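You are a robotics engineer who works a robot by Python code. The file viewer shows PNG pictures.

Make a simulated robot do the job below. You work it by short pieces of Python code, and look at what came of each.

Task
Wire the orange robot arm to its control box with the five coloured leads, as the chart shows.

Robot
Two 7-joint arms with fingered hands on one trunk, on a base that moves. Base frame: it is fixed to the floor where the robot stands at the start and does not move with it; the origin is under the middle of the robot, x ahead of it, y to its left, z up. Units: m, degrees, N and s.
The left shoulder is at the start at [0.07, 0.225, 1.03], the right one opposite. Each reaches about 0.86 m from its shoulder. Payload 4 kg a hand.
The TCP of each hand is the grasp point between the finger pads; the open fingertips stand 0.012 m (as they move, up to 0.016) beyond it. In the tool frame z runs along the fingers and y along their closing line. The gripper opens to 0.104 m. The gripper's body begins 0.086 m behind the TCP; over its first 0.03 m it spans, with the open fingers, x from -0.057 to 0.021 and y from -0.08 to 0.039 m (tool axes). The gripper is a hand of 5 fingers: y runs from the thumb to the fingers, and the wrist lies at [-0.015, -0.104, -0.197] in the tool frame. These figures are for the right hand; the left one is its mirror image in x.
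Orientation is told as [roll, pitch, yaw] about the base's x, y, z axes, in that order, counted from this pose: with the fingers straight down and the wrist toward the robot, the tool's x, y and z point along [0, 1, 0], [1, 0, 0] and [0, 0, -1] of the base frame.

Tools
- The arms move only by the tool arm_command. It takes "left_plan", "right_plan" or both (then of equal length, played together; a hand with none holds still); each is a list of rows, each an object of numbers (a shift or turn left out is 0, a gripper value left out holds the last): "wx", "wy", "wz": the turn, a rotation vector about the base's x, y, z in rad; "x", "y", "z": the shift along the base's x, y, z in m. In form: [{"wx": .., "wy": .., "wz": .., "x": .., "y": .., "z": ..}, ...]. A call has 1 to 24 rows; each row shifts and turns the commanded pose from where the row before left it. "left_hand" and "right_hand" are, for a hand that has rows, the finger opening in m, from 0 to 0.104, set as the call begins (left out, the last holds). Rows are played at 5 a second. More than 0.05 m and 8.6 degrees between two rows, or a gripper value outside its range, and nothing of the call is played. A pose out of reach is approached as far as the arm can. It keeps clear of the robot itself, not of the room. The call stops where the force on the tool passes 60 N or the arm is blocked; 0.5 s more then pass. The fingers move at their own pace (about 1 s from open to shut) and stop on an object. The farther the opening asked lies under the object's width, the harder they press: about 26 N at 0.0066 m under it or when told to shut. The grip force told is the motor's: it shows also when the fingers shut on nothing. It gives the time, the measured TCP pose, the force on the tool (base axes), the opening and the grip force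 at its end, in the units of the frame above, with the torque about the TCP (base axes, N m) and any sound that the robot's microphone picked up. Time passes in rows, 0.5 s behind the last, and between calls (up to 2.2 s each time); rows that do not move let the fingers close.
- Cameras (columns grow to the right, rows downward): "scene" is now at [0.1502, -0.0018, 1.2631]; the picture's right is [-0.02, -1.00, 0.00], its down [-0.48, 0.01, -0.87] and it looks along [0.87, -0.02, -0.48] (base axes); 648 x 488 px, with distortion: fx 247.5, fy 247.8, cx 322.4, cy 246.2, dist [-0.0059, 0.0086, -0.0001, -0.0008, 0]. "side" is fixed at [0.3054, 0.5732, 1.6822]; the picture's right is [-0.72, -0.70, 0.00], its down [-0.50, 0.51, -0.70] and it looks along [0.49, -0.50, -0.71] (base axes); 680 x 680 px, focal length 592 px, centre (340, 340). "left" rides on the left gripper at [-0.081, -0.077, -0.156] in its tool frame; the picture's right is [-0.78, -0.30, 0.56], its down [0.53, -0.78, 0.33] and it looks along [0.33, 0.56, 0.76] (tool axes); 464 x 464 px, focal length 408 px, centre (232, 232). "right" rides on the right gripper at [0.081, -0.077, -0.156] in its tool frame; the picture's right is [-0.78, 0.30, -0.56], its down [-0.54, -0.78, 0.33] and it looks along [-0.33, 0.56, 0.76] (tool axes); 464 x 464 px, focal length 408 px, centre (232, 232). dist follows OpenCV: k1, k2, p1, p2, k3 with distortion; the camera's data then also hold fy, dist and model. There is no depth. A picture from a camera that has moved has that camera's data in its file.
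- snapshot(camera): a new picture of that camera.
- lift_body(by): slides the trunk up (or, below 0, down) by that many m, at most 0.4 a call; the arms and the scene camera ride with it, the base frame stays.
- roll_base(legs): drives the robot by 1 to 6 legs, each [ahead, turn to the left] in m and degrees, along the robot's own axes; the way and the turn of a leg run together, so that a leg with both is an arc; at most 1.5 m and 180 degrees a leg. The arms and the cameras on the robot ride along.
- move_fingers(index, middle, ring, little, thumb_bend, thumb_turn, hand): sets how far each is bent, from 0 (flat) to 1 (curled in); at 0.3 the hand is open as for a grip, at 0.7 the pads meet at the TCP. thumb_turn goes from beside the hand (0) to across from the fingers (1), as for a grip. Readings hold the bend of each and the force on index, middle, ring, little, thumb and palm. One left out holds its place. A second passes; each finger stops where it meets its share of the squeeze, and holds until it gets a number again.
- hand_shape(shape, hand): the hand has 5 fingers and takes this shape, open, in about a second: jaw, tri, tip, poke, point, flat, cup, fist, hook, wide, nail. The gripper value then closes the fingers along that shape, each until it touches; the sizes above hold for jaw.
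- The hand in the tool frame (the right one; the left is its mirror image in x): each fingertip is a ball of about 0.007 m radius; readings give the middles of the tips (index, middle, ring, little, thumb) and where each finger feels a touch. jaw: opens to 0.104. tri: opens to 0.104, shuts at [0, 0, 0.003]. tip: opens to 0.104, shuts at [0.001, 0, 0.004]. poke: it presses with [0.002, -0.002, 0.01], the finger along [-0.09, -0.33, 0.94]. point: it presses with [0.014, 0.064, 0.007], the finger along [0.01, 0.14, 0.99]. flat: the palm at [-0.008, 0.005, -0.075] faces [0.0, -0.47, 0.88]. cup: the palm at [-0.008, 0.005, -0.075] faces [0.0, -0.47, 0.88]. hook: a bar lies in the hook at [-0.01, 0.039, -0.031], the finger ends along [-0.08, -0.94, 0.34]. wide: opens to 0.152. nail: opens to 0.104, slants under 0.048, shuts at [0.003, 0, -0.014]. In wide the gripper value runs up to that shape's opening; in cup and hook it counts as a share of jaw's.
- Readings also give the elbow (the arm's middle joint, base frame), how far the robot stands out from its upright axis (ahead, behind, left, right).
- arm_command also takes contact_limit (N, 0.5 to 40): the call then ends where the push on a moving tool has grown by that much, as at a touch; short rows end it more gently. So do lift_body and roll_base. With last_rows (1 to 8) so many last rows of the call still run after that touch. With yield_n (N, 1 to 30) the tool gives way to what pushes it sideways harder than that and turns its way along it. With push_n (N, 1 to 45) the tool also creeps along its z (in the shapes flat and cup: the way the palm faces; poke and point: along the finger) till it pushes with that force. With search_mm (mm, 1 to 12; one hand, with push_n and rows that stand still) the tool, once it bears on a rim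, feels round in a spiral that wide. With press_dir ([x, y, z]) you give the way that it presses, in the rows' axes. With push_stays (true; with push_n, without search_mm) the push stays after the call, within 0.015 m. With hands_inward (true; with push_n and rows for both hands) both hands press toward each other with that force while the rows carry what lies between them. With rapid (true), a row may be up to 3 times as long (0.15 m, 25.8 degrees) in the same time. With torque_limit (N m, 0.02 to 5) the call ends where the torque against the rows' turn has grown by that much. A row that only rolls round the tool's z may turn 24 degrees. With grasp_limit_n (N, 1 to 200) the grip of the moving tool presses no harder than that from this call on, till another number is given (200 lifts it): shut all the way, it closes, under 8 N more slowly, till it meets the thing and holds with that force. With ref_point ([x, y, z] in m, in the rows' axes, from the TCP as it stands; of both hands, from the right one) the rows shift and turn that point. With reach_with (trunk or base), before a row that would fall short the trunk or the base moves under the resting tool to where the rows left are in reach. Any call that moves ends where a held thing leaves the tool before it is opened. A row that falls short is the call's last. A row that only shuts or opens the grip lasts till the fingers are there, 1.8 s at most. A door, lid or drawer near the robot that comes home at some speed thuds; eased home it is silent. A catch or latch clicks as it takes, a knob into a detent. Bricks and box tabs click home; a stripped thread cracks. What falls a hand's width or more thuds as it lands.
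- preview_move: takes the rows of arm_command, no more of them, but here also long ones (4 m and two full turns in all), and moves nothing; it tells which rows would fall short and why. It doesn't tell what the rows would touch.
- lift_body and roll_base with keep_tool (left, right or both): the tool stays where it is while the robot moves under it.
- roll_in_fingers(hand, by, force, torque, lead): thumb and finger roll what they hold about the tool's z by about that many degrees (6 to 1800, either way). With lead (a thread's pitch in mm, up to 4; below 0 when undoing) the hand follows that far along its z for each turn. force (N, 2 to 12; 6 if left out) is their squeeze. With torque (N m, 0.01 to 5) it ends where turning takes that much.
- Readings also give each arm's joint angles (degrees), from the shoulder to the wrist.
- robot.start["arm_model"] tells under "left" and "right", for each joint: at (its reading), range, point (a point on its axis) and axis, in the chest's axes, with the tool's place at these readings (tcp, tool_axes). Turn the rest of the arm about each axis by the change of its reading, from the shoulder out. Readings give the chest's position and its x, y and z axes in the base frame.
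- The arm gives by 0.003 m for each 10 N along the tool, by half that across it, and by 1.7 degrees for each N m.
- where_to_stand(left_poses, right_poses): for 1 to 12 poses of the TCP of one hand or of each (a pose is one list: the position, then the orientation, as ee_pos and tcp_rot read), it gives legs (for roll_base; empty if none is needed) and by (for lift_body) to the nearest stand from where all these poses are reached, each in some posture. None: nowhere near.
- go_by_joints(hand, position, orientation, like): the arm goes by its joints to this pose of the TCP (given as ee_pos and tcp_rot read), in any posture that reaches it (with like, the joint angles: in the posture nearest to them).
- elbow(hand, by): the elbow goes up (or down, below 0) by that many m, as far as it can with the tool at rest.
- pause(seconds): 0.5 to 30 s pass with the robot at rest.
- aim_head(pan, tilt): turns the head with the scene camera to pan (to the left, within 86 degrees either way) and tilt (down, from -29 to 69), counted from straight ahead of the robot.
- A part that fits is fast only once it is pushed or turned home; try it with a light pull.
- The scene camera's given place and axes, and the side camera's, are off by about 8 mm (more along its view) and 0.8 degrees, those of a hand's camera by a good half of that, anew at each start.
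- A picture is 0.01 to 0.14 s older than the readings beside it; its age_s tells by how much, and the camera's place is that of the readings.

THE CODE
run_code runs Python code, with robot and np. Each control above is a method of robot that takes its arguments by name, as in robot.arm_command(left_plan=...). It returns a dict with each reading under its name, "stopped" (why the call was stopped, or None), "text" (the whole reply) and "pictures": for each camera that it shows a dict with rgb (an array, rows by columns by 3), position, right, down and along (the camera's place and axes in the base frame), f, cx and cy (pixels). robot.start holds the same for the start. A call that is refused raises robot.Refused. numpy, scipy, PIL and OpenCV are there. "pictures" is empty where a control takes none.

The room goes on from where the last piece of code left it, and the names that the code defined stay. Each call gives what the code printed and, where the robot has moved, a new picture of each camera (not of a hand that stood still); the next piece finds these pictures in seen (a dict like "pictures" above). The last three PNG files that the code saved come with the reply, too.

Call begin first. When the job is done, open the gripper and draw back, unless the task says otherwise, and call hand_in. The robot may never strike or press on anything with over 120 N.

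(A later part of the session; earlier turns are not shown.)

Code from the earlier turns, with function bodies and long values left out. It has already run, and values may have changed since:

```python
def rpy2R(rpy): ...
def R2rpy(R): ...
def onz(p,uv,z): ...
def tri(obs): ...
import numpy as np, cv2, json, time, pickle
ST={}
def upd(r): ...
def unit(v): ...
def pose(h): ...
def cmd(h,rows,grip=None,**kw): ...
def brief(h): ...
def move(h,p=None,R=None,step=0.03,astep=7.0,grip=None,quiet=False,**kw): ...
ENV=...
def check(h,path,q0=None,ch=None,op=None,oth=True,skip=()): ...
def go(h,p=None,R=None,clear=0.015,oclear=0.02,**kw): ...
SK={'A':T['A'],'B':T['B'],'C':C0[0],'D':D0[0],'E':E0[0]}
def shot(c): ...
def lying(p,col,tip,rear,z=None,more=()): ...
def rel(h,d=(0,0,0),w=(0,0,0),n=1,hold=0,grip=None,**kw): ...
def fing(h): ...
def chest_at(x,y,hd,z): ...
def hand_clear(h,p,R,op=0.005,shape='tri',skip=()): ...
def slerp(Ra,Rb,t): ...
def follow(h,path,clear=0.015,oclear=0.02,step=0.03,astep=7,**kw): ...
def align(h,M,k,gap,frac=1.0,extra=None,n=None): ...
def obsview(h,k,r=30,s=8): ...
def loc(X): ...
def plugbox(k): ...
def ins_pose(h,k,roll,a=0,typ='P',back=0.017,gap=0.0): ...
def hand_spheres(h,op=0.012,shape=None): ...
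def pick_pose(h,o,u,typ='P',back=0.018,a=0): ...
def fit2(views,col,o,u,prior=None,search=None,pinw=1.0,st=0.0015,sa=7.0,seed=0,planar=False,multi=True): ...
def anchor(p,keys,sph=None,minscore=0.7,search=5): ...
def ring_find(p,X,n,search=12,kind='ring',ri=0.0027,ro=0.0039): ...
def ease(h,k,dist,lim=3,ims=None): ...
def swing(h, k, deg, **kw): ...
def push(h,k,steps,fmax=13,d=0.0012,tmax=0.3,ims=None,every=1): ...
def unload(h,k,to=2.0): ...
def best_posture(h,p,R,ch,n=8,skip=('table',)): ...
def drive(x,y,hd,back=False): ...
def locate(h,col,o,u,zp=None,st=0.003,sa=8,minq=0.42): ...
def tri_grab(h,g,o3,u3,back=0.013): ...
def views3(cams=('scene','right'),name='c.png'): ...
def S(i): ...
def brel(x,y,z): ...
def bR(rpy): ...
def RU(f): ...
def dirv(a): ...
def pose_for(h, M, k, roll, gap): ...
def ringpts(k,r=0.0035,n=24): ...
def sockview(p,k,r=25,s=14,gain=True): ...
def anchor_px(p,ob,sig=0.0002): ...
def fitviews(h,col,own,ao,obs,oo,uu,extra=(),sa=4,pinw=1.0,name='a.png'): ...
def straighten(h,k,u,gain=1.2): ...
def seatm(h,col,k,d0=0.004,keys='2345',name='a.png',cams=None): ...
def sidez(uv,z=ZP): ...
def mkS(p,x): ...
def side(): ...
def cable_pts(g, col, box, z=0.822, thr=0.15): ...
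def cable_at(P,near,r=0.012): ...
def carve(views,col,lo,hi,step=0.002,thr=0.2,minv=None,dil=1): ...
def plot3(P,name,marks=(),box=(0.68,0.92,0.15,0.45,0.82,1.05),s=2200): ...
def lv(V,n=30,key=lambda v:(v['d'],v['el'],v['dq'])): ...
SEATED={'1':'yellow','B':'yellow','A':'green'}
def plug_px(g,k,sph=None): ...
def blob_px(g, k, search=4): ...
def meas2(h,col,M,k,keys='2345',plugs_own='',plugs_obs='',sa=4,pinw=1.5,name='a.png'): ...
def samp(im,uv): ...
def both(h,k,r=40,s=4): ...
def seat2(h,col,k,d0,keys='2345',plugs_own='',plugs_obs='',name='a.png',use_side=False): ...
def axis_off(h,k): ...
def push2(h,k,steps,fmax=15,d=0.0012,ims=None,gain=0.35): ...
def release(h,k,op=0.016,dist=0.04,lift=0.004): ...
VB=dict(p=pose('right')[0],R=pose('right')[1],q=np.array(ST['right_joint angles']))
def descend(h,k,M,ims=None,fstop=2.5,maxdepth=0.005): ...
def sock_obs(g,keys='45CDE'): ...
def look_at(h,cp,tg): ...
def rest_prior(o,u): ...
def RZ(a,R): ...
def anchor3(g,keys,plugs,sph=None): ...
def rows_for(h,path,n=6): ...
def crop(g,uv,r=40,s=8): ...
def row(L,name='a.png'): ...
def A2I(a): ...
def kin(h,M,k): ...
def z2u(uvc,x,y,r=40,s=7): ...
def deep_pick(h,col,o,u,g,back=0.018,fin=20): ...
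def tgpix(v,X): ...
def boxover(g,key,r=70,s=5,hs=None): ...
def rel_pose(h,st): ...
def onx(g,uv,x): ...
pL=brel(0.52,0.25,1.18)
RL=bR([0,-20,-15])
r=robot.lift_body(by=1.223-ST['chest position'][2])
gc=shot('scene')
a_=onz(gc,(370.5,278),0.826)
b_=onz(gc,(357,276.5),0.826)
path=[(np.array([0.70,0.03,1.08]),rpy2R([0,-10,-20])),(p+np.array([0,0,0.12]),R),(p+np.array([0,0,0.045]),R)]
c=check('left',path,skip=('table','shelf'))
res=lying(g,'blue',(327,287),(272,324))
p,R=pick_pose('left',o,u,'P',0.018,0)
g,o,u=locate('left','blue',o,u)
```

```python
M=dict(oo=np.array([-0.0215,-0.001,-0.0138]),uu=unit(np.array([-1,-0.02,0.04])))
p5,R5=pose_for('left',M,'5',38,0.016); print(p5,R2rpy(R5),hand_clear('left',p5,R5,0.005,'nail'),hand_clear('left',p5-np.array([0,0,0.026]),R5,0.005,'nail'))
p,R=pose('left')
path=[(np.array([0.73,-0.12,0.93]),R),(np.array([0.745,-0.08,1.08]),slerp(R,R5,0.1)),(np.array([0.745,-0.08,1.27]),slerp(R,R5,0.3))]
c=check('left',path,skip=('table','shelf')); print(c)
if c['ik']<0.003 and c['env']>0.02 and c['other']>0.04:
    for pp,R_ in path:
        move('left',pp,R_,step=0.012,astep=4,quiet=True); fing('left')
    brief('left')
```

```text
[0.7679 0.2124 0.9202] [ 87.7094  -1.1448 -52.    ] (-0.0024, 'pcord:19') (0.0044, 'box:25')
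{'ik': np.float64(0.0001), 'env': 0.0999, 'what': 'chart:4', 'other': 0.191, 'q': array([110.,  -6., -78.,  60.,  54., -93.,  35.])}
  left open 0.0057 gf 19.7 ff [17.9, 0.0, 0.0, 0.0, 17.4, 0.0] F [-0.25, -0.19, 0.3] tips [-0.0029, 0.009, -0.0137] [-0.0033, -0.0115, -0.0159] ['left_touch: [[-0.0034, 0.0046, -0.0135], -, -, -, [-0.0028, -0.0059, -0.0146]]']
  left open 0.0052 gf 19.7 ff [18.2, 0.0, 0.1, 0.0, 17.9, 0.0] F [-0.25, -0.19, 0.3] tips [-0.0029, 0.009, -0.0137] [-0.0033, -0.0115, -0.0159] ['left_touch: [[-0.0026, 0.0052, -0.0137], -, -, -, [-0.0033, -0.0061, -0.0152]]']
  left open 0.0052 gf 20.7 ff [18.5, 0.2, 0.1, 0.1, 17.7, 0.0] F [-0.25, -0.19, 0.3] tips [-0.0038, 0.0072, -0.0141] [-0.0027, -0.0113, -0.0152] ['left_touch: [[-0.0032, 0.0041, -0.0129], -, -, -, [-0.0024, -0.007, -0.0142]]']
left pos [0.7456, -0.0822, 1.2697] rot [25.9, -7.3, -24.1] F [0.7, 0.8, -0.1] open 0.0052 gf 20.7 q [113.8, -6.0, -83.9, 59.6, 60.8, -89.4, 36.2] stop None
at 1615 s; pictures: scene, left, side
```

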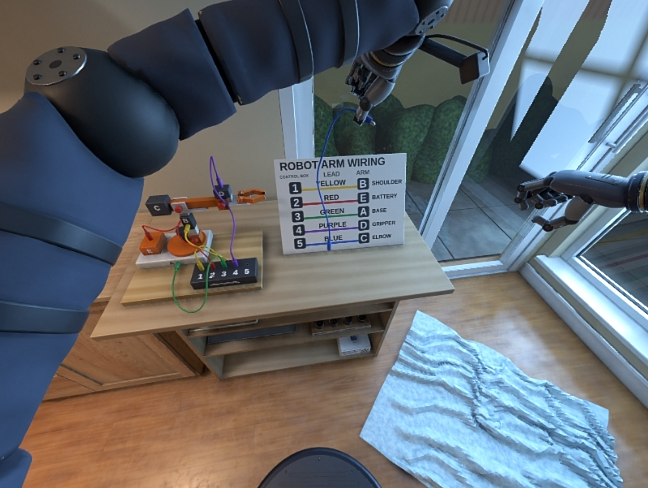

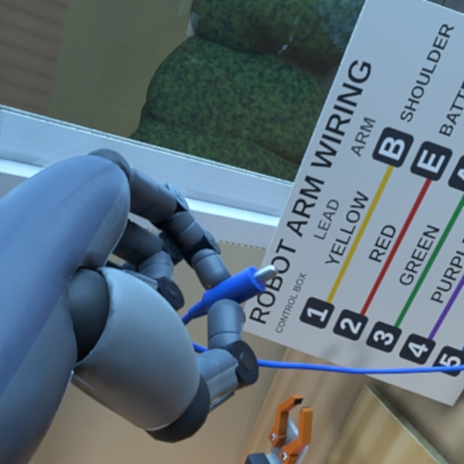

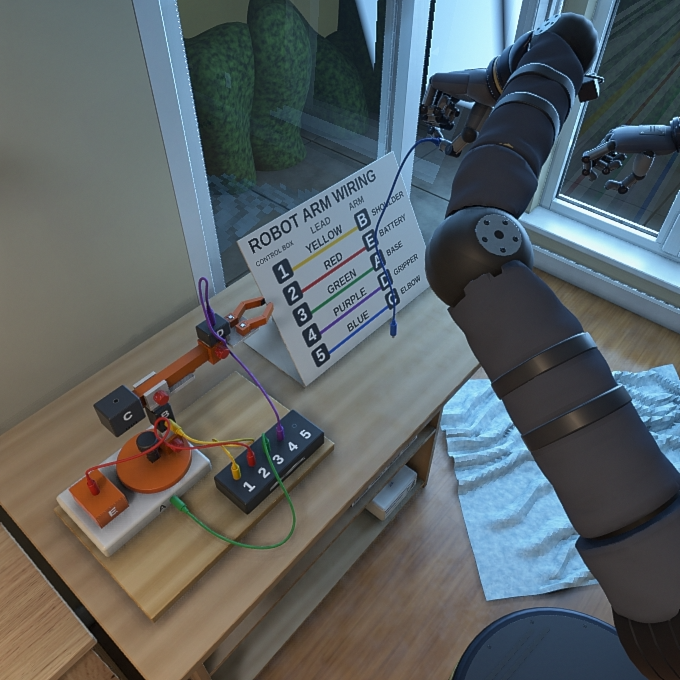

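```python
gs=side(); gc=shot('scene')
print(tri([(gs,(393,337)),(gc,(330,251.5))]))
p,R=pose('left')
path=[(np.array([0.735,-0.10,1.19]),slerp(R,R5,0.1)),(np.array([0.735,-0.05,1.14]),slerp(R,R5,0.3)),(np.array([0.745,0.05,1.07]),slerp(R,R5,0.7)),(np.array([0.755,0.14,0.99]),R5),(p5+np.array([0,-0.012,0.02]),R5)]
print(check('left',path))
```

```text
(array([ 0.7416, -0.0286,  0.9234]), [[0.3, 1.2], [0.2, -0.7]])
{'ik': np.float64(0.0001), 'env': 0.0138, 'what': 'pcord:19', 'other': 0.183, 'q': array([  91.,   21., -145.,  100.,  -11.,  -89.,   56.])}
at 1616 s; pictures: none, as the robot has not moved
```

```python
path=[(np.array([0.735,-0.15,1.19]),slerp(R,R5,0.05)),(np.array([0.735,-0.10,1.14]),slerp(R,R5,0.2)),(np.array([0.745,0.02,1.07]),slerp(R,R5,0.6)),(np.array([0.755,0.13,0.99]),R5),(p5+np.array([0,-0.012,0.02]),R5)]
c=check('left',path); print(c)
if c['ik']<0.003 and c['env']>0.01 and c['other']>0.04:
    for pp,R_ in path:
        move('left',pp,R_,step=0.011,astep=4,quiet=True); fing('left')
    brief('left')
```

```text
{'ik': np.float64(0.0001), 'env': 0.0138, 'what': 'pcord:19', 'other': 0.146, 'q': array([  91.,   21., -145.,  100.,  -11.,  -89.,   56.])}
  left open 0.0052 gf 20.2 ff [18.5, 0.0, 0.0, 0.0, 17.5, 0.0] F [-0.25, -0.19, 0.3] tips [-0.0038, 0.0072, -0.0141] [-0.0027, -0.0113, -0.0152] ['left_touch: [[-0.003, 0.0039, -0.014], -, -, -, [-0.0033, -0.0071, -0.0153]]']
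  left open 0.0052 gf 19.7 ff [18.3, 0.1, 0.0, 0.1, 17.6, 0.0] F [-0.25, -0.19, 0.3] tips [-0.0038, 0.0072, -0.0141] [-0.0027, -0.0113, -0.0152] ['left_touch: [[-0.0032, 0.0041, -0.0141], -, -, -, [-0.003, -0.0073, -0.0146]]']
  left open 0.0057 gf 20.5 ff [18.4, 0.0, 0.0, 0.0, 17.6, 0.0] F [-0.25, -0.19, 0.3] tips [-0.005, 0.0078, -0.0139] [-0.0027, -0.0113, -0.0152] ['left_touch: [[-0.0044, 0.0036, -0.0153], -, -, -, [-0.0045, -0.0064, -0.0155]]']
  left open 0.0059 gf 20.1 ff [18.3, 0.1, 0.0, 0.0, 17.5, 0.0] F [-0.25, -0.19, 0.3] tips [-0.005, 0.0078, -0.0139] [-0.0044, -0.0114, -0.0153] ['left_touch: [[-0.004, 0.0034, -0.0142], -, -, -, [-0.0039, -0.0068, -0.0155]]']
  left open 0.0059 gf 19.9 ff [18.3, 0.0, 0.0, 0.0, 17.5, 0.0] F [-0.25, -0.19, 0.3] tips [-0.005, 0.0078, -0.0139] [-0.0044, -0.0114, -0.0153] ['left_touch: [[-0.0044, 0.004, -0.0144], -, -, -, [-0.0045, -0.0069, -0.015]]']
left pos [0.7655, 0.2002, 0.9401] rot [87.3, -0.9, -52.0] F [-0.4, 0.0, -0.3] open 0.0059 gf 19.9 q [78.0, 32.2, -124.2, 100.4, -23.6, -84.2, 39.3] stop None
at 1629 s; pictures: scene, left, side
```

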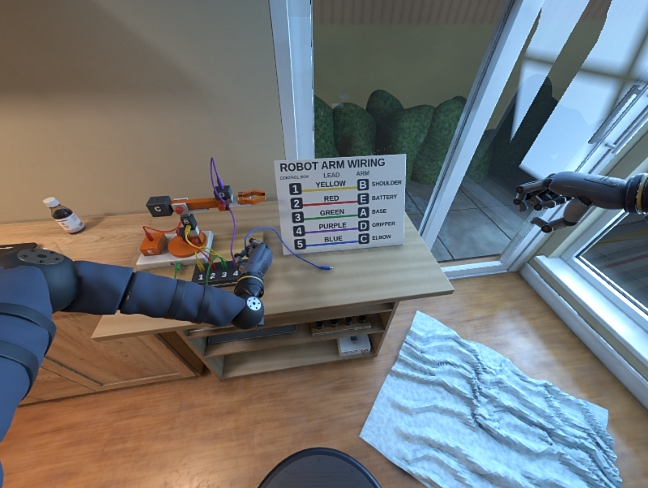

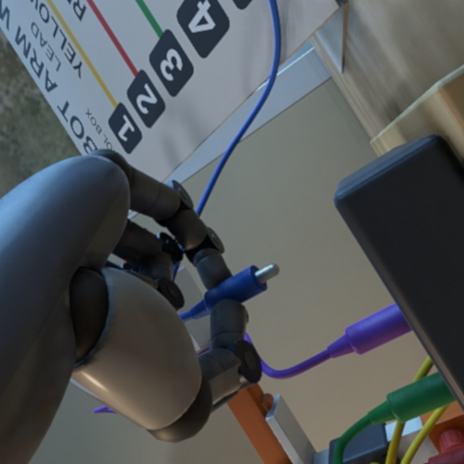

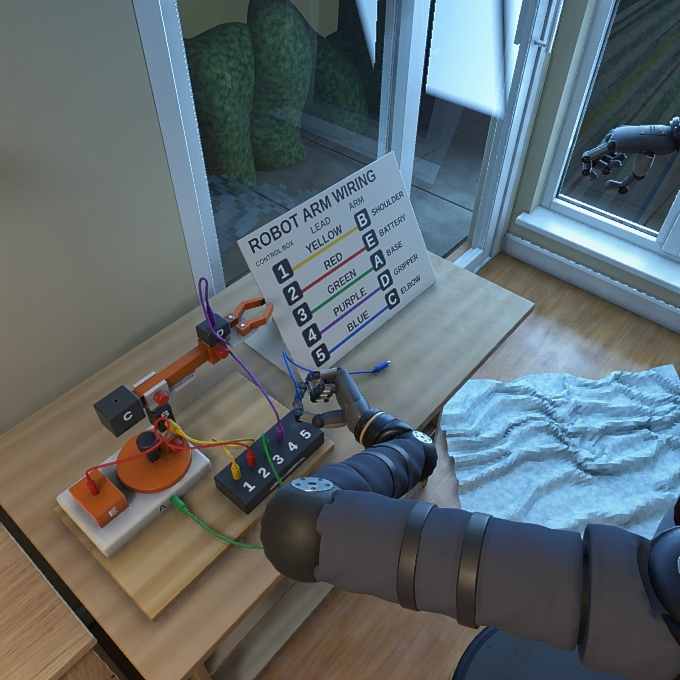

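```python
pv=VB['p']+(SK['5']-SK['2'])+np.array([0.003,-0.012,0]); Rv=VB['R']
p,R=pose('right')
path=[(np.array([0.70,-0.24,1.08]),slerp(R,Rv,0.5)),(pv+np.array([-0.04,-0.08,0.06]),Rv),(pv,Rv)]
c=check('right',path); print(c)
if c['ik']<0.003 and c['env']>0.02 and c['other']>0.03:
    follow('right',path)
    move('left',p5+np.array([0,-0.002,0.002]),R5,step=0.008)
    M=meas2('left','blue',M,'5','5','234','234',sa=5)
```

```text
{'ik': np.float64(0.0002), 'env': 0.0891, 'what': 'table:75', 'other': 0.053, 'q': array([  44.,   14.,  -40.,   68.,  102.,  -45., -123.])}
right pos [0.7901, 0.0368, 0.9528] rot [-59.0, -19.9, 110.9] F [0.4, -0.5, 0.0] open 0.019 gf 0.2 q [43.8, 13.0, -38.9, 67.6, 101.6, -45.9, -123.4] stop None
left pos [0.7693, 0.2106, 0.922] rot [87.6, -1.4, -52.1] F [1.1, -0.4, -0.1] open 0.0055 gf 20.5 q [76.1, 32.5, -124.7, 97.6, -26.0, -83.2, 41.4] stop None
   err mm 1.5 deg 0.3
   marks left [('p3', [0.1, 0.2], 0.29), ('p4', [1.0, -0.4], 0.316)]
   anchor left [-0.1 -0.1  0.2] [-0.08 -0.02 -0.02]
   marks right [('5', [1.6, 0.6], 12), ('p3', [1.5, -0.2], 0.256), ('p4', [0.8, 0.8], 0.336)]
   anchor right [-0.4  0.1 -0.6] [-0.06  0.03 -0.02]
plug world [0.7572 0.2037 0.8997] [-0.0058  0.0048 -1.    ] tip [0.7572 0.2038 0.8907] | tool [-0.0222 -0.0021 -0.0131] [-0.9987 -0.032   0.0399] [(158, 0.68), (75, 0.37)] 0.579 [[0.1, -0.1], [0.1, -0.0]]
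   tip-socket mm [ 1.23 -0.01 16.41] depth -16.4 lateral 1.2 tilt 0.4
at 1637 s; pictures: scene, right, left, side, a.png
```

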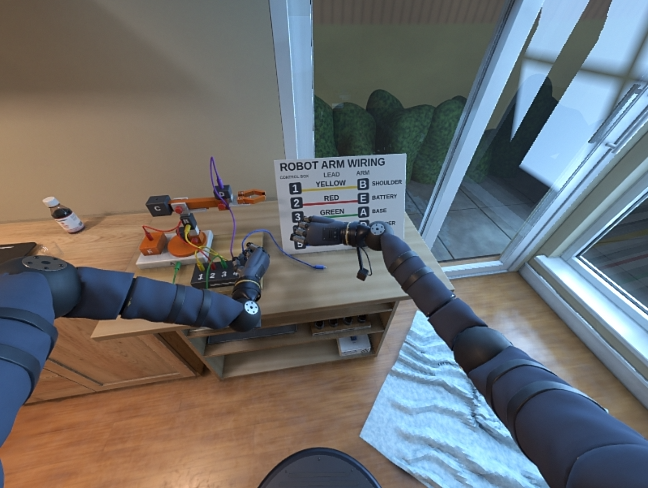

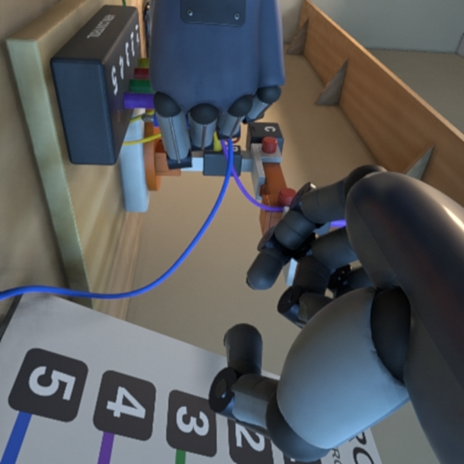

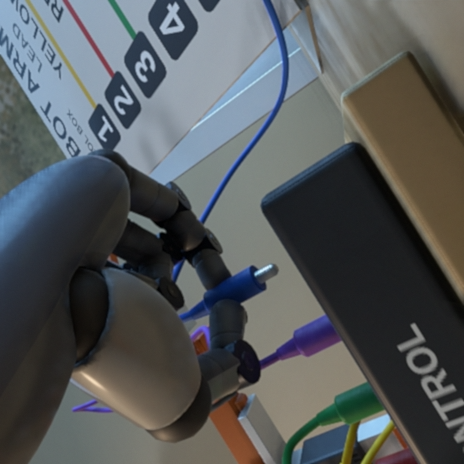

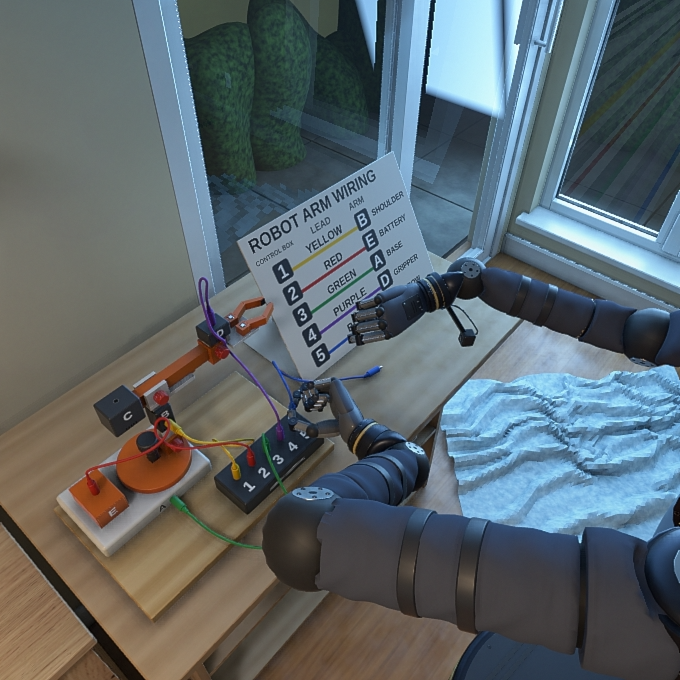

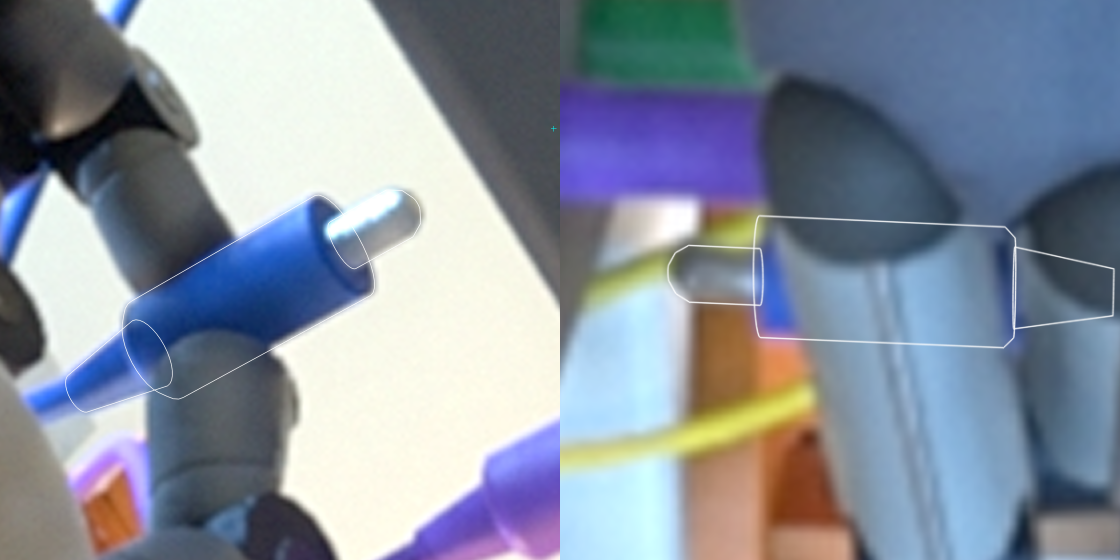

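```python
align('left',M,'5',0.005,0.9)
print(kin('left',M,'5'))
row([A2I(obsview('left','5'))])
```

```text
align d [ -1.4   0.1 -11.4] deg 0.4 clear (0.0045, 'pcord:20')
[-0.41 -0.56  5.06]
at 1638 s; pictures: scene, left, side, a.png
```

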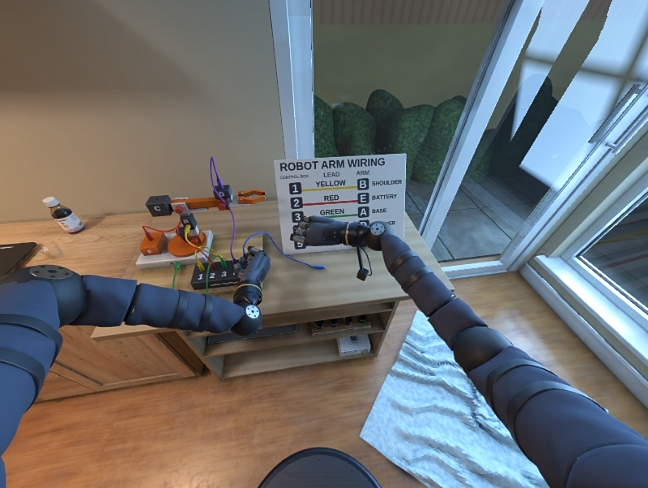

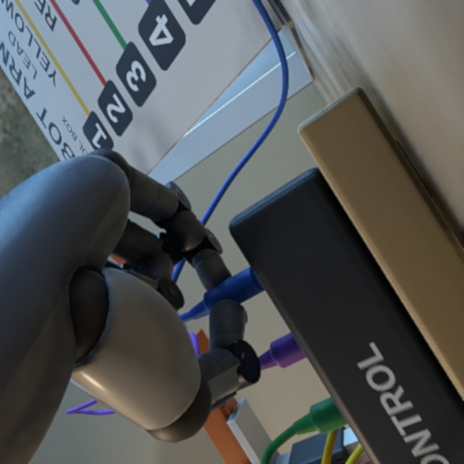

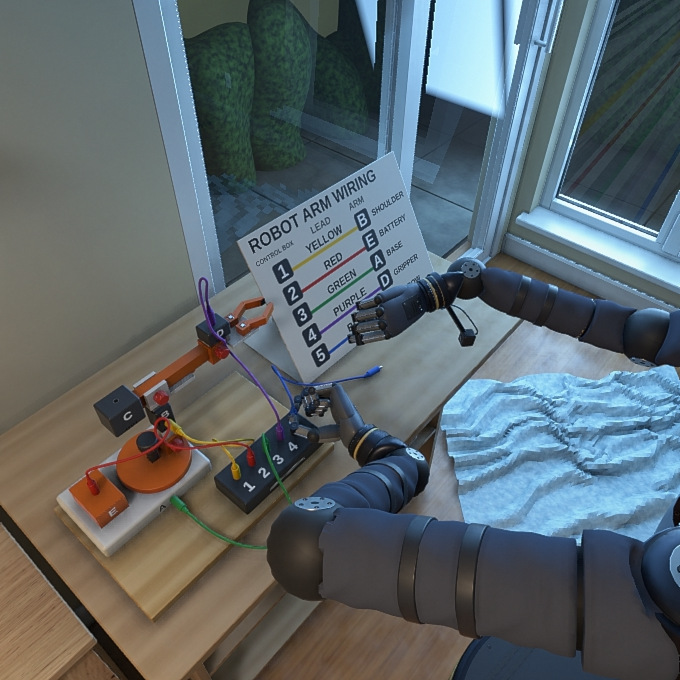

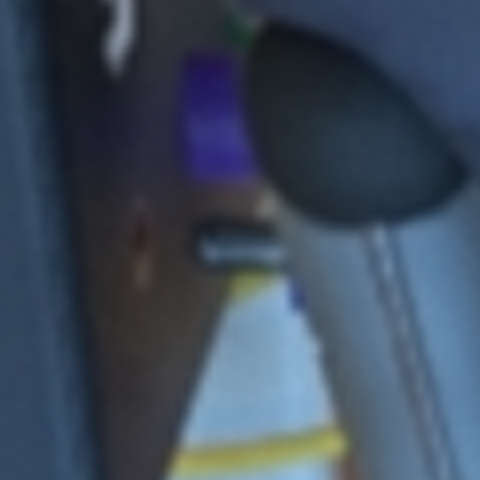

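```python
ims=[]
descend('left','5',M,ims)
fing('left')
row([A2I(i).resize((360,360)) for i in ims[-4:]])
```

```text
down depth -2.5 lat [-2.3 -0.9  0. ] F [ 0.  -0.3 -0.4]
  down depth 0.4 lat [-1.7  0.4  0. ] F [ 0.5 -0.1  0.4]
  down depth 1.2 lat [-0.9 -0.2  0. ] F [ 0.6 -0.3  2.5]
  down depth 1.6 lat [-0.8 -0.4  0. ] F [ 0.4 -0.1  2.9]
  left open 0.0055 gf 20.3 ff [17.8, 0.0, 0.1, 0.0, 17.1, 0.0] F [0.42, -0.1, 2.89] tips [-0.0046, 0.0085, -0.0136] [-0.0032, -0.0121, -0.0153] ['left_touch: [[-0.0035, 0.004, -0.0136], -, -, -, [-0.004, -0.0067, -0.0155]]']
at 1641 s; pictures: scene, left, side, a.png
```

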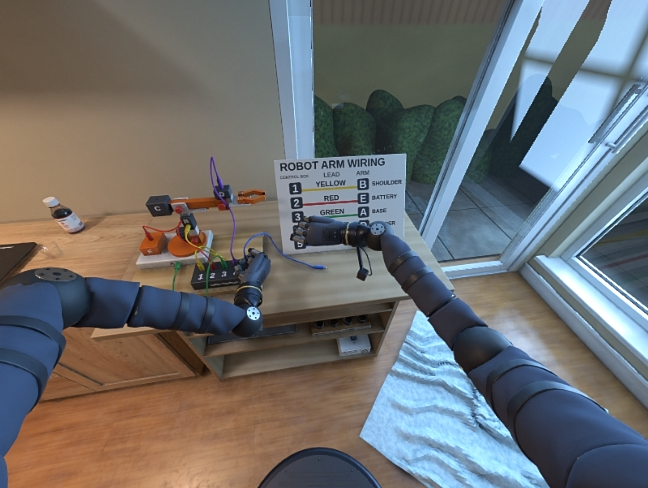

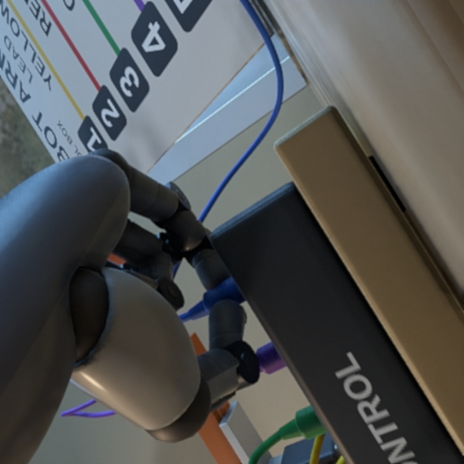

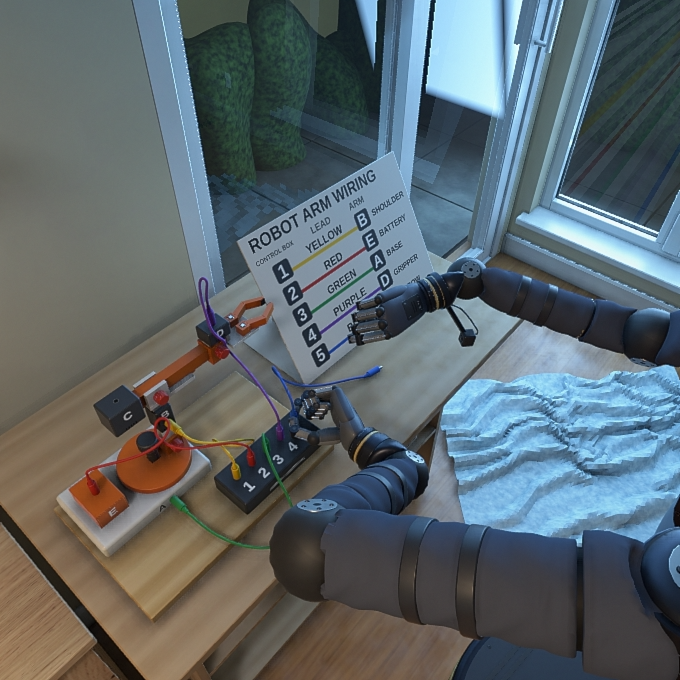

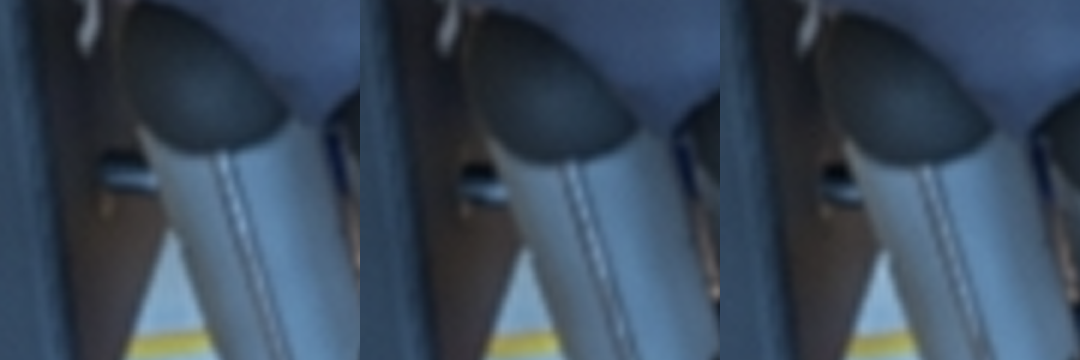

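```python
cmd('left',[{}]*2,grip=0.0,grasp_limit_n=24); fing('left')
swing('left','5',5)
ims=[]
push2('left','5',17,15,ims=ims,gain=0.2)
fing('left')
sel=ims[::max(1,len(ims)//4)][:4]+ims[-1:]
row([A2I(i).resize((300,300)) for i in sel])
```

```text
left open 0.0055 gf 23.9 ff [21.2, 0.1, 0.1, 0.1, 20.1, 0.0] F [0.56, -0.8, 2.35] tips [-0.0046, 0.0085, -0.0136] [-0.003, -0.0113, -0.0146] ['left_touch: [[-0.0032, 0.0039, -0.0142], -, -, -, [-0.0035, -0.007, -0.0148]]']
  push 0 h 24.9 off [0.  0.1 0. ] Fax 2.8 lat [1.  0.1 0. ] T [-0.02 -0.02  0.  ] 21.1 19.7 0.0 []
  push 1 h 23.7 off [ 1.8 -0.9  0. ] Fax 4.3 lat [ 1.3 -0.1  0. ] T [-0.02 -0.03 -0.01] 21.3 19.7 0.0 []
  push 2 h 25.0 off [0.8 0.1 0. ] Fax 4.9 lat [ 1.3 -0.3  0. ] T [-0.02 -0.02 -0.01] 21.4 20.0 0.1 []
  push 3 h 24.6 off [ 0.7 -0.2  0. ] Fax 6.0 lat [ 1.3 -0.6  0. ] T [-0.02 -0.03 -0.03] 21.3 19.8 0.0 []
  push 4 h 23.0 off [ 0.9 -1.2  0. ] Fax 6.7 lat [ 1.1 -0.3  0. ] T [-0.01 -0.04 -0.03] 21.3 19.8 0.1 []
  push 5 h 22.7 off [ 0.9 -1.   0. ] Fax 7.5 lat [ 1.3 -0.9  0. ] T [ 0.03 -0.03 -0.02] 21.5 19.8 0.1 []
  push 6 h 21.4 off [-0.1 -1.2  0. ] Fax 9.4 lat [ 1.4 -0.7  0. ] T [-0.04 -0.02  0.03] 22.1 20.5 0.1 []
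  push 7 h 18.4 off [0.1 0.1 0. ] Fax 8.8 lat [ 1.1 -0.9  0. ] T [-0.02 -0.04  0.01] 22.2 20.4 0.1 []
  push 8 h 17.6 off [0.1 0.5 0. ] Fax 7.6 lat [ 1.2 -1.   0. ] T [-0.04 -0.07 -0.01] 22.2 20.4 0.0 []
  push 9 h 16.7 off [-0.9 -0.8  0. ] Fax 7.7 lat [ 1.4 -0.7  0. ] T [-0.02 -0.    0.03] 22.4 20.6 0.1 []
  push 10 h 16.6 off [-1.  -0.7  0. ] Fax 9.7 lat [ 1.6 -0.6  0. ] T [0.01 0.   0.02] 22.2 20.5 0.1 []
  push 11 h 16.4 off [-1.  -0.7  0. ] Fax 13.5 lat [0.4 1.  0. ] T [-0.08 -0.02 -0.01] 21.1 21.0 0.1 []
  push 12 h 16.4 off [-0.9 -0.7  0. ] Fax 14.1 lat [0.5 1.3 0. ] T [-0.   -0.04 -0.02] 21.0 21.1 0.1 []
  push 13 h 16.5 off [-0.   0.2  0. ] Fax 15.7 lat [-0.9  0.5  0. ] T [-0.02 -0.04  0.  ] 20.8 21.5 0.0 []
  left open 0.0055 gf 23.7 ff [20.8, 0.0, 0.0, 0.0, 21.5, 0.0] F [-0.94, 0.54, 15.66] tips [-0.0046, 0.0085, -0.0136] [-0.0033, -0.0117, -0.0146] ['left_touch: [[-0.0045, 0.0038, -0.0134], -, -, -, [-0.0034, -0.0055, -0.0144]]']
at 1656 s; pictures: scene, left, side, a.png
```

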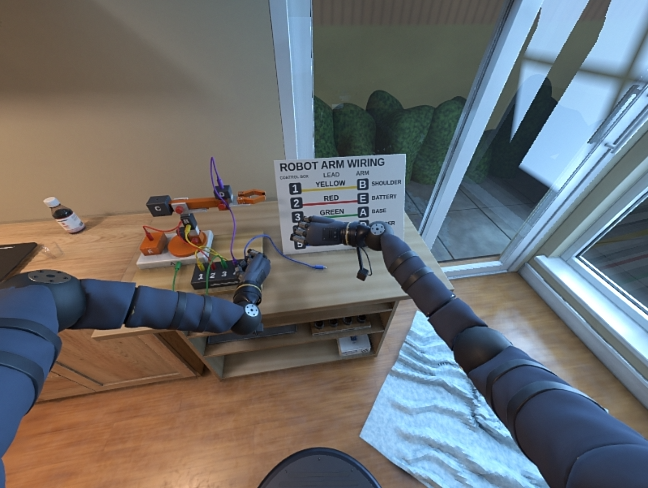

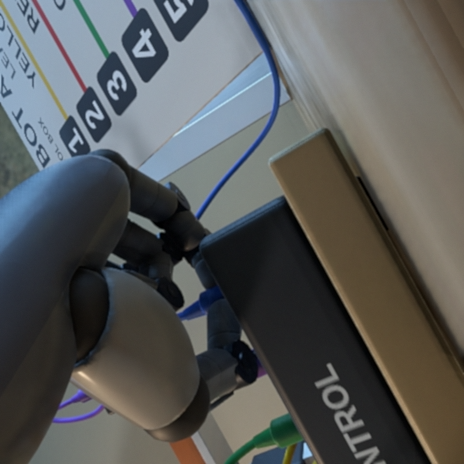

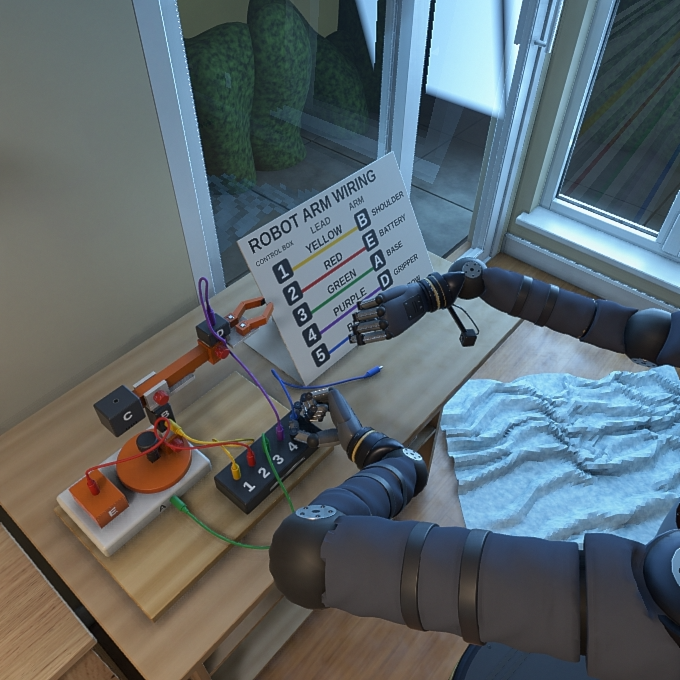

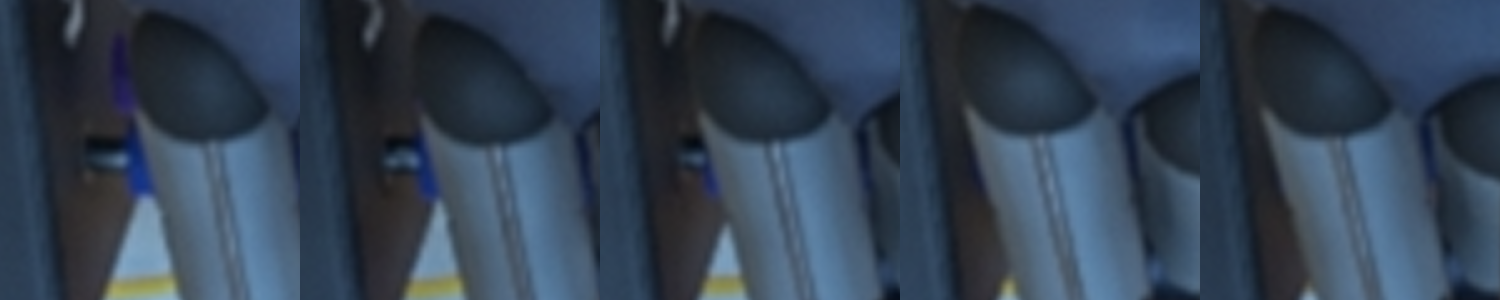

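```python
release('left','5')
rel('left',(0,0,0.025),n=3)
SEATED['5']='blue'; ENV['p5']=plugbox('5')
r=seat2('left','blue','5',0.0005,'','234','234')
```

```text
unloaded [0.32, -0.02, 1.88]
  left open 0.0155 gf 0.1 ff [0.1, 0.0, 0.1, 0.0, 0.1, 0.1] F [-0.15, -0.08, 0.22] tips [-0.0029, 0.0156, -0.0136] [-0.0029, -0.0155, -0.0147] []
left pos [0.7565, 0.204, 0.8979] rot [83.1, -1.6, -51.9] F [0.2, -0.9, -0.1] open 0.0156 gf 0.1 q [71.2, 33.3, -120.2, 97.8, -26.3, -81.4, 41.1] stop None
   marks left [('p2', [-1.1, -0.5], 0.345), ('p3', [-1.5, -0.2], 0.464), ('p4', [-0.6, -0.6], 0.459)]
   anchor left [-0.1  0.2 -0.2] [-0.07  0.01  0.02]
   marks right [('p2', [1.0, -0.8], 0.389), ('p3', [1.6, -0.6], 0.405), ('p4', [1.6, 0.7], 0.398)]
   anchor right [-0.3  0.3 -0.8] [-0.05  0.04 -0.09]
  out -0.2 mm u [-0.022 -0.014 -1.   ] 0.455 [(202, 0.46), (125, 0.45)] pinch [-31.7 -22.8  60.9]
at 1665 s; pictures: scene, left, side, a.png
```

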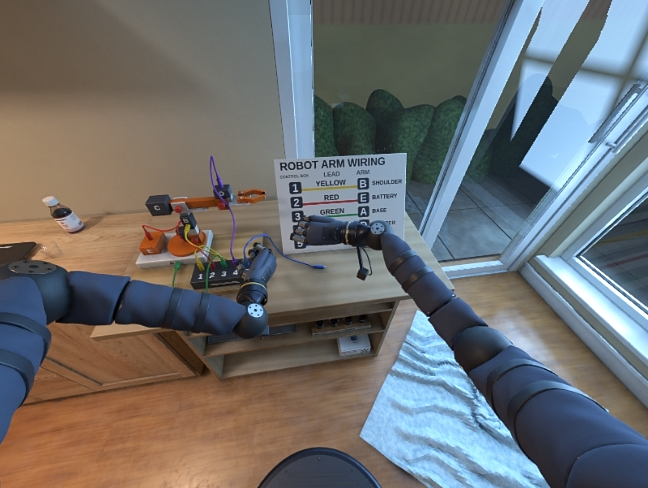

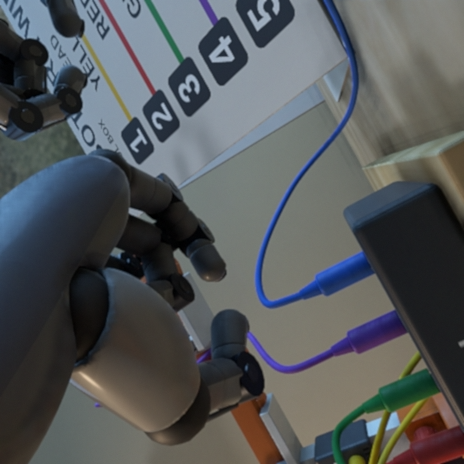

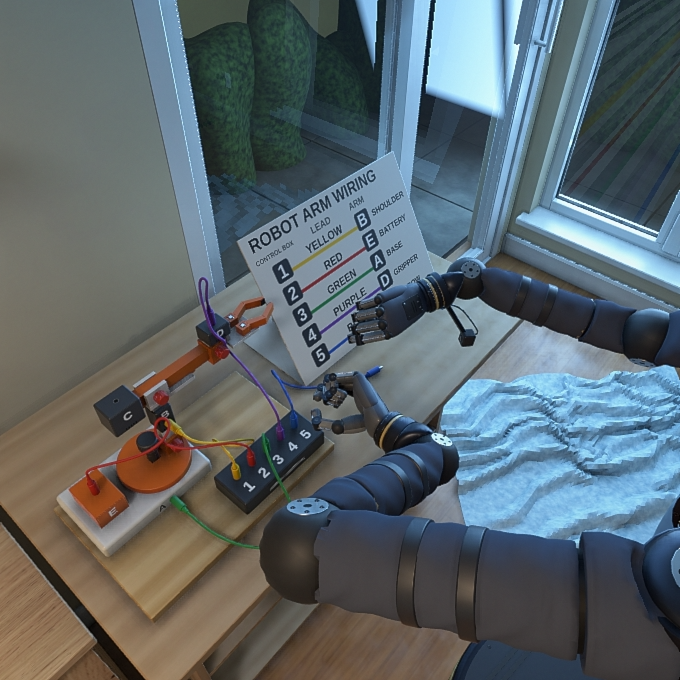

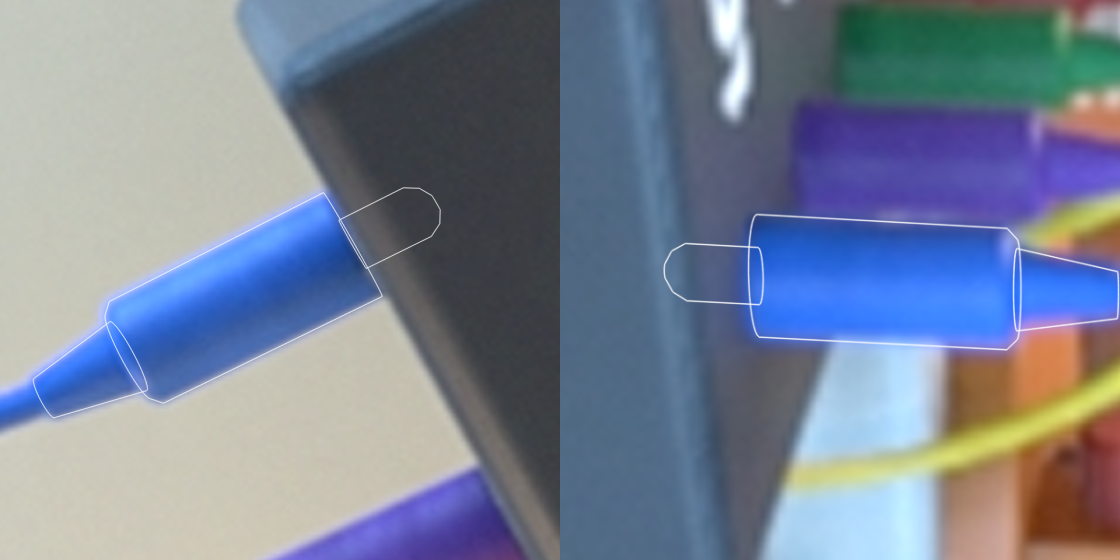

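```python
p,R=pose('right')
follow('right',[(pv+np.array([-0.06,-0.09,0.06]),R),(np.array([0.68,-0.26,1.08]),slerp(R,rpy2R([0,-20,30]),0.6)),(brel(0.52,-0.32,1.15),bR([0,-20,20]))])
p,R=pose('left')
follow('left',[(p+np.array([-0.04,-0.02,0.08]),R),(brel(0.52,0.2,1.15),bR([0,-20,-15]))],clear=0.005)
gs=side(); gc=shot('scene')
print(onz(gc,(325.5,269),0.826),onz(gc,(313,266.5),0.826))
stands=((0.12,0.04,-5,1.225),(0.22,0.15,-5,1.225),(0.22,0.22,-15,1.225),(0.28,0.25,-15,1.225),(0.28,0.33,-25,1.225))
pk=pick_pose('left',np.array([0.76,-0.012,0.826]),unit(np.array([-0.3,-0.95,0])),'P',0.018,0)
for st in stands:
    chx=chest_at(*st); b=best_posture('left',*pk,chx,n=4); print(st,'pick',[(x[0],x[1],x[2]) for x in b[:1]])
    for roll in (-60,-40,-20,0):
        p_,R_=ins_pose('left','C',roll,0,'P',0.017,0.0)
        b=best_posture('left',p_,R_,chx,n=4); print('     ',roll,[(x[2],x[3]) for x in b[:2]])
for roll in (-60,-40,-20,0): print(roll,hand_clear('left',*ins_pose('left','C',roll,0,'P',0.017,0.0),0.005,'nail',skip=('C',)),hand_clear('left',*ins_pose('left','C',roll,0,'P',0.017,-0.009),0.005,'nail'))
```

```text
right pos [0.6133, -0.318, 1.151] rot [-0.2, -20.0, 15.3] F [0.5, -0.3, -0.3] open 0.019 gf 0.1 q [44.6, 81.1, -25.7, 120.6, 77.2, -55.3, 19.2] stop None
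left pos [0.6532, 0.1996, 1.1498] rot [-0.1, -20.4, -19.5] F [0.5, 0.9, 0.0] open 0.0156 gf 0.1 q [87.5, 66.9, -71.5, 130.5, 55.4, -65.4, 54.5] stop None
[ 0.7607 -0.0177  0.826 ] [0.7742 0.0214 0.826 ]
(0.12, 0.04, -5, 1.225) pick [(0.13, 'p5:6', 39)]
      -60 []
      -40 []
      -20 [(28, [72, 50, -86, 30, 7, 74, -15]), (12, [86, 47, -135, 29, 48, 79, -25])]
      0 [(63, [46, 59, -44, 65, -15, 35, -7]), (21, [93, 61, -126, 65, 53, 43, -45])]
(0.22, 0.15, -5, 1.225) pick [(0.106, 'pcord:4', 28)]
      -60 [(8, [72, 43, -81, 28, -7, 107, -14]), (6, [65, 41, -53, 29, -29, 109, -8])]
      -40 [(44, [61, 62, -72, 65, -4, 71, -13]), (44, [62, 62, -73, 65, -4, 71, -14])]
      -20 [(57, [41, 69, -52, 87, -4, 40, -15]), (18, [99, 69, -129, 87, 40, 46, -44])]
      0 [(41, [45, 74, -63, 103, -123, -14, 107]), (34, [87, 75, -113, 103, 78, 25, -86])]
(0.22, 0.22, -15, 1.225) pick [(0.095, 'pcord:4', 29)]
      -60 [(27, [70, 65, -87, 59, 1, 88, -17]), (26, [58, 63, -67, 59, -8, 89, -12])]
      -40 [(43, [80, 77, -104, 82, 16, 60, -28]), (16, [100, 74, -131, 82, 26, 62, -35])]
      -20 [(43, [59, 84, -82, 101, 33, 32, -45]), (25, [94, 83, -122, 100, 41, 35, -51])]
      0 [(30, [59, 85, -85, 114, -79, -24, 67]), (30, [83, 84, -111, 114, 102, 27, -112])]
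(0.28, 0.25, -15, 1.225) pick [(0.071, 'pcord:3', 24)]
      -60 [(39, [77, 74, -99, 81, 6, 76, -23]), (39, [70, 74, -91, 81, 3, 76, -21])]
      -40 [(21, [99, 83, -126, 99, 21, 51, -36]), (15, [103, 82, -132, 99, 22, 52, -37])]
      -20 [(28, [90, 89, -119, 115, 49, 28, -64]), (21, [98, 89, -126, 115, -131, -29, 115])]
      0 [(17, [61, 87, -92, 127, -65, -32, 49]), (17, [81, 87, -112, 127, 114, 33, -130])]
(0.28, 0.33, -25, 1.225) pick [(0.068, 'pcord:3', 22)]
      -60 [(39, [83, 84, -108, 94, 10, 65, -28]), (29, [91, 84, -118, 94, 12, 65, -29])]
      -40 [(27, [92, 93, -120, 110, 24, 40, -42]), (6, [115, 94, -141, 110, 21, 39, -39])]
      -20 [(19, [87, 95, -118, 125, -106, -25, 87]), (19, [87, 95, -118, 125, 74, 25, -93])]
      0 [(9, [61, 89, -96, 135, -53, -45, 35]), (9, [76, 89, -111, 135, 127, 45, -145])]
-60 (0.0239, 'fore:10') (-0.0018, 'C:9')
-40 (0.0196, 'bracket:8') (-0.0025, 'C:8')
-20 (0.015, 'bracket:7') (-0.0019, 'C:8')
0 (0.0121, 'bracket:5') (-0.0017, 'C:9')
at 1673 s; pictures: scene, right, left, side
```

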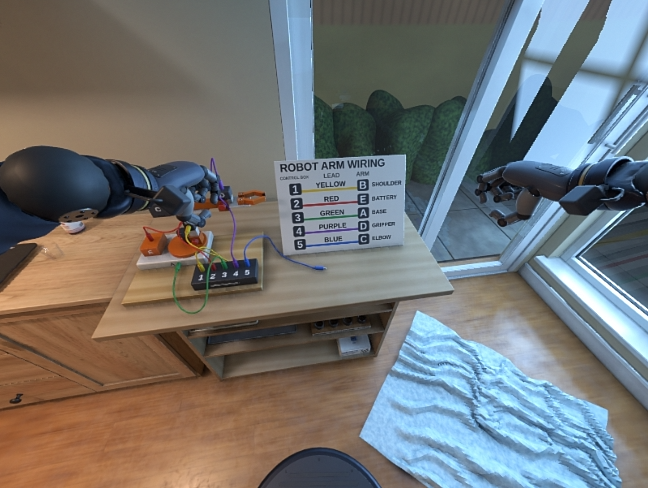

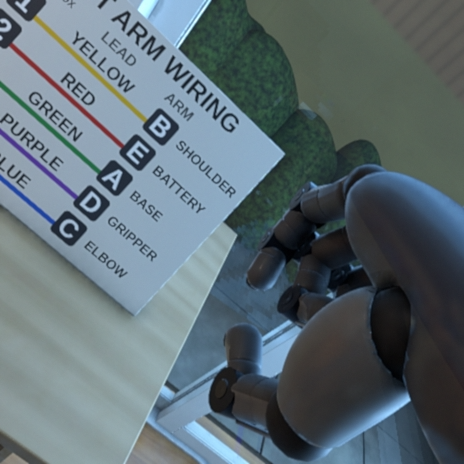

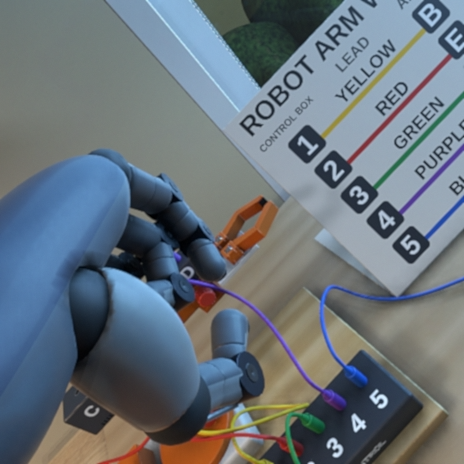

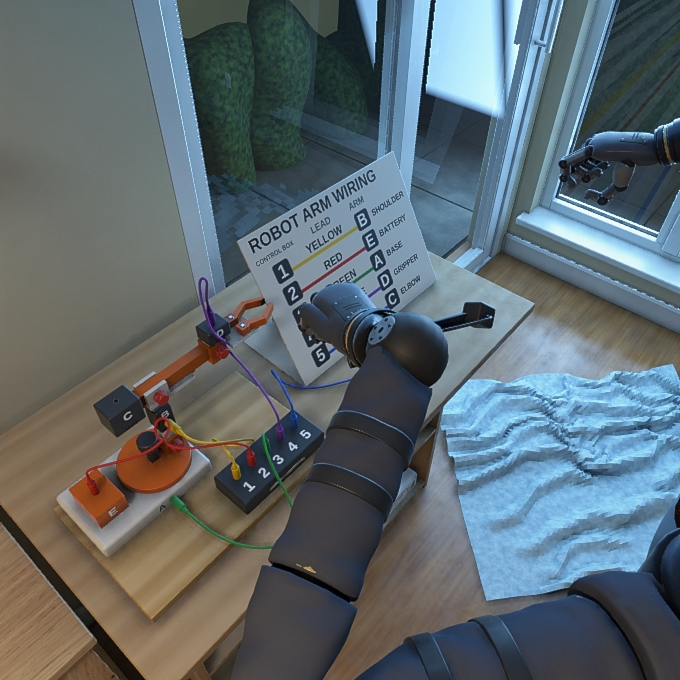

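```python
drive(0.12,0.247,-15)
print(hand_clear('left',*rel_pose('left',(0.22,0.22,-15,1.225)),0.02,'nail'),hand_clear('right',*rel_pose('right',(0.22,0.22,-15,1.225)),0.02,'nail'))
r=robot.roll_base(legs=[[0.104,0]]); upd(r); print(ST['robot x, y, heading'],r['stopped'])
o=np.array([0.763,-0.016,0.826]); u=unit(np.array([-0.33,-0.94,0]))
p,R=pick_pose('left',o,u,'P',0.018,0); print(p,R2rpy(R))
path=[(np.array([0.73,0.10,1.08]),rpy2R([0,-10,-22])),(p+np.array([-0.005,0,0.12]),R),(p+np.array([0,0,0.05]),R)]
print(check('left',path,skip=('table','shelf')), check('left',path+[(p,R)],skip=('table','shelf')))
```

```text
base [0.1185, 0.2454, -15.6] None [0.564, 0.27, 0.591, 0.622]
(0.0526, 'ploop:39') (0.3137, 'chart:8')
[0.2198, 0.2193, -15.3] None
[0.7704 0.0036 0.814 ] [  0.       0.     -19.3443]
{'ik': np.float64(0.0001), 'env': 0.0475, 'what': 'chart:39', 'other': 0.158, 'q': array([ 70.,   8., -92.,  80.,  34., -72.,  79.])} {'ik': np.float64(0.0001), 'env': 0.0236, 'what': 'chart:39', 'other': 0.158, 'q': array([ 66.,   6., -95.,  75.,  30., -66.,  80.])}
at 1685 s; pictures: scene, right, left, side
```

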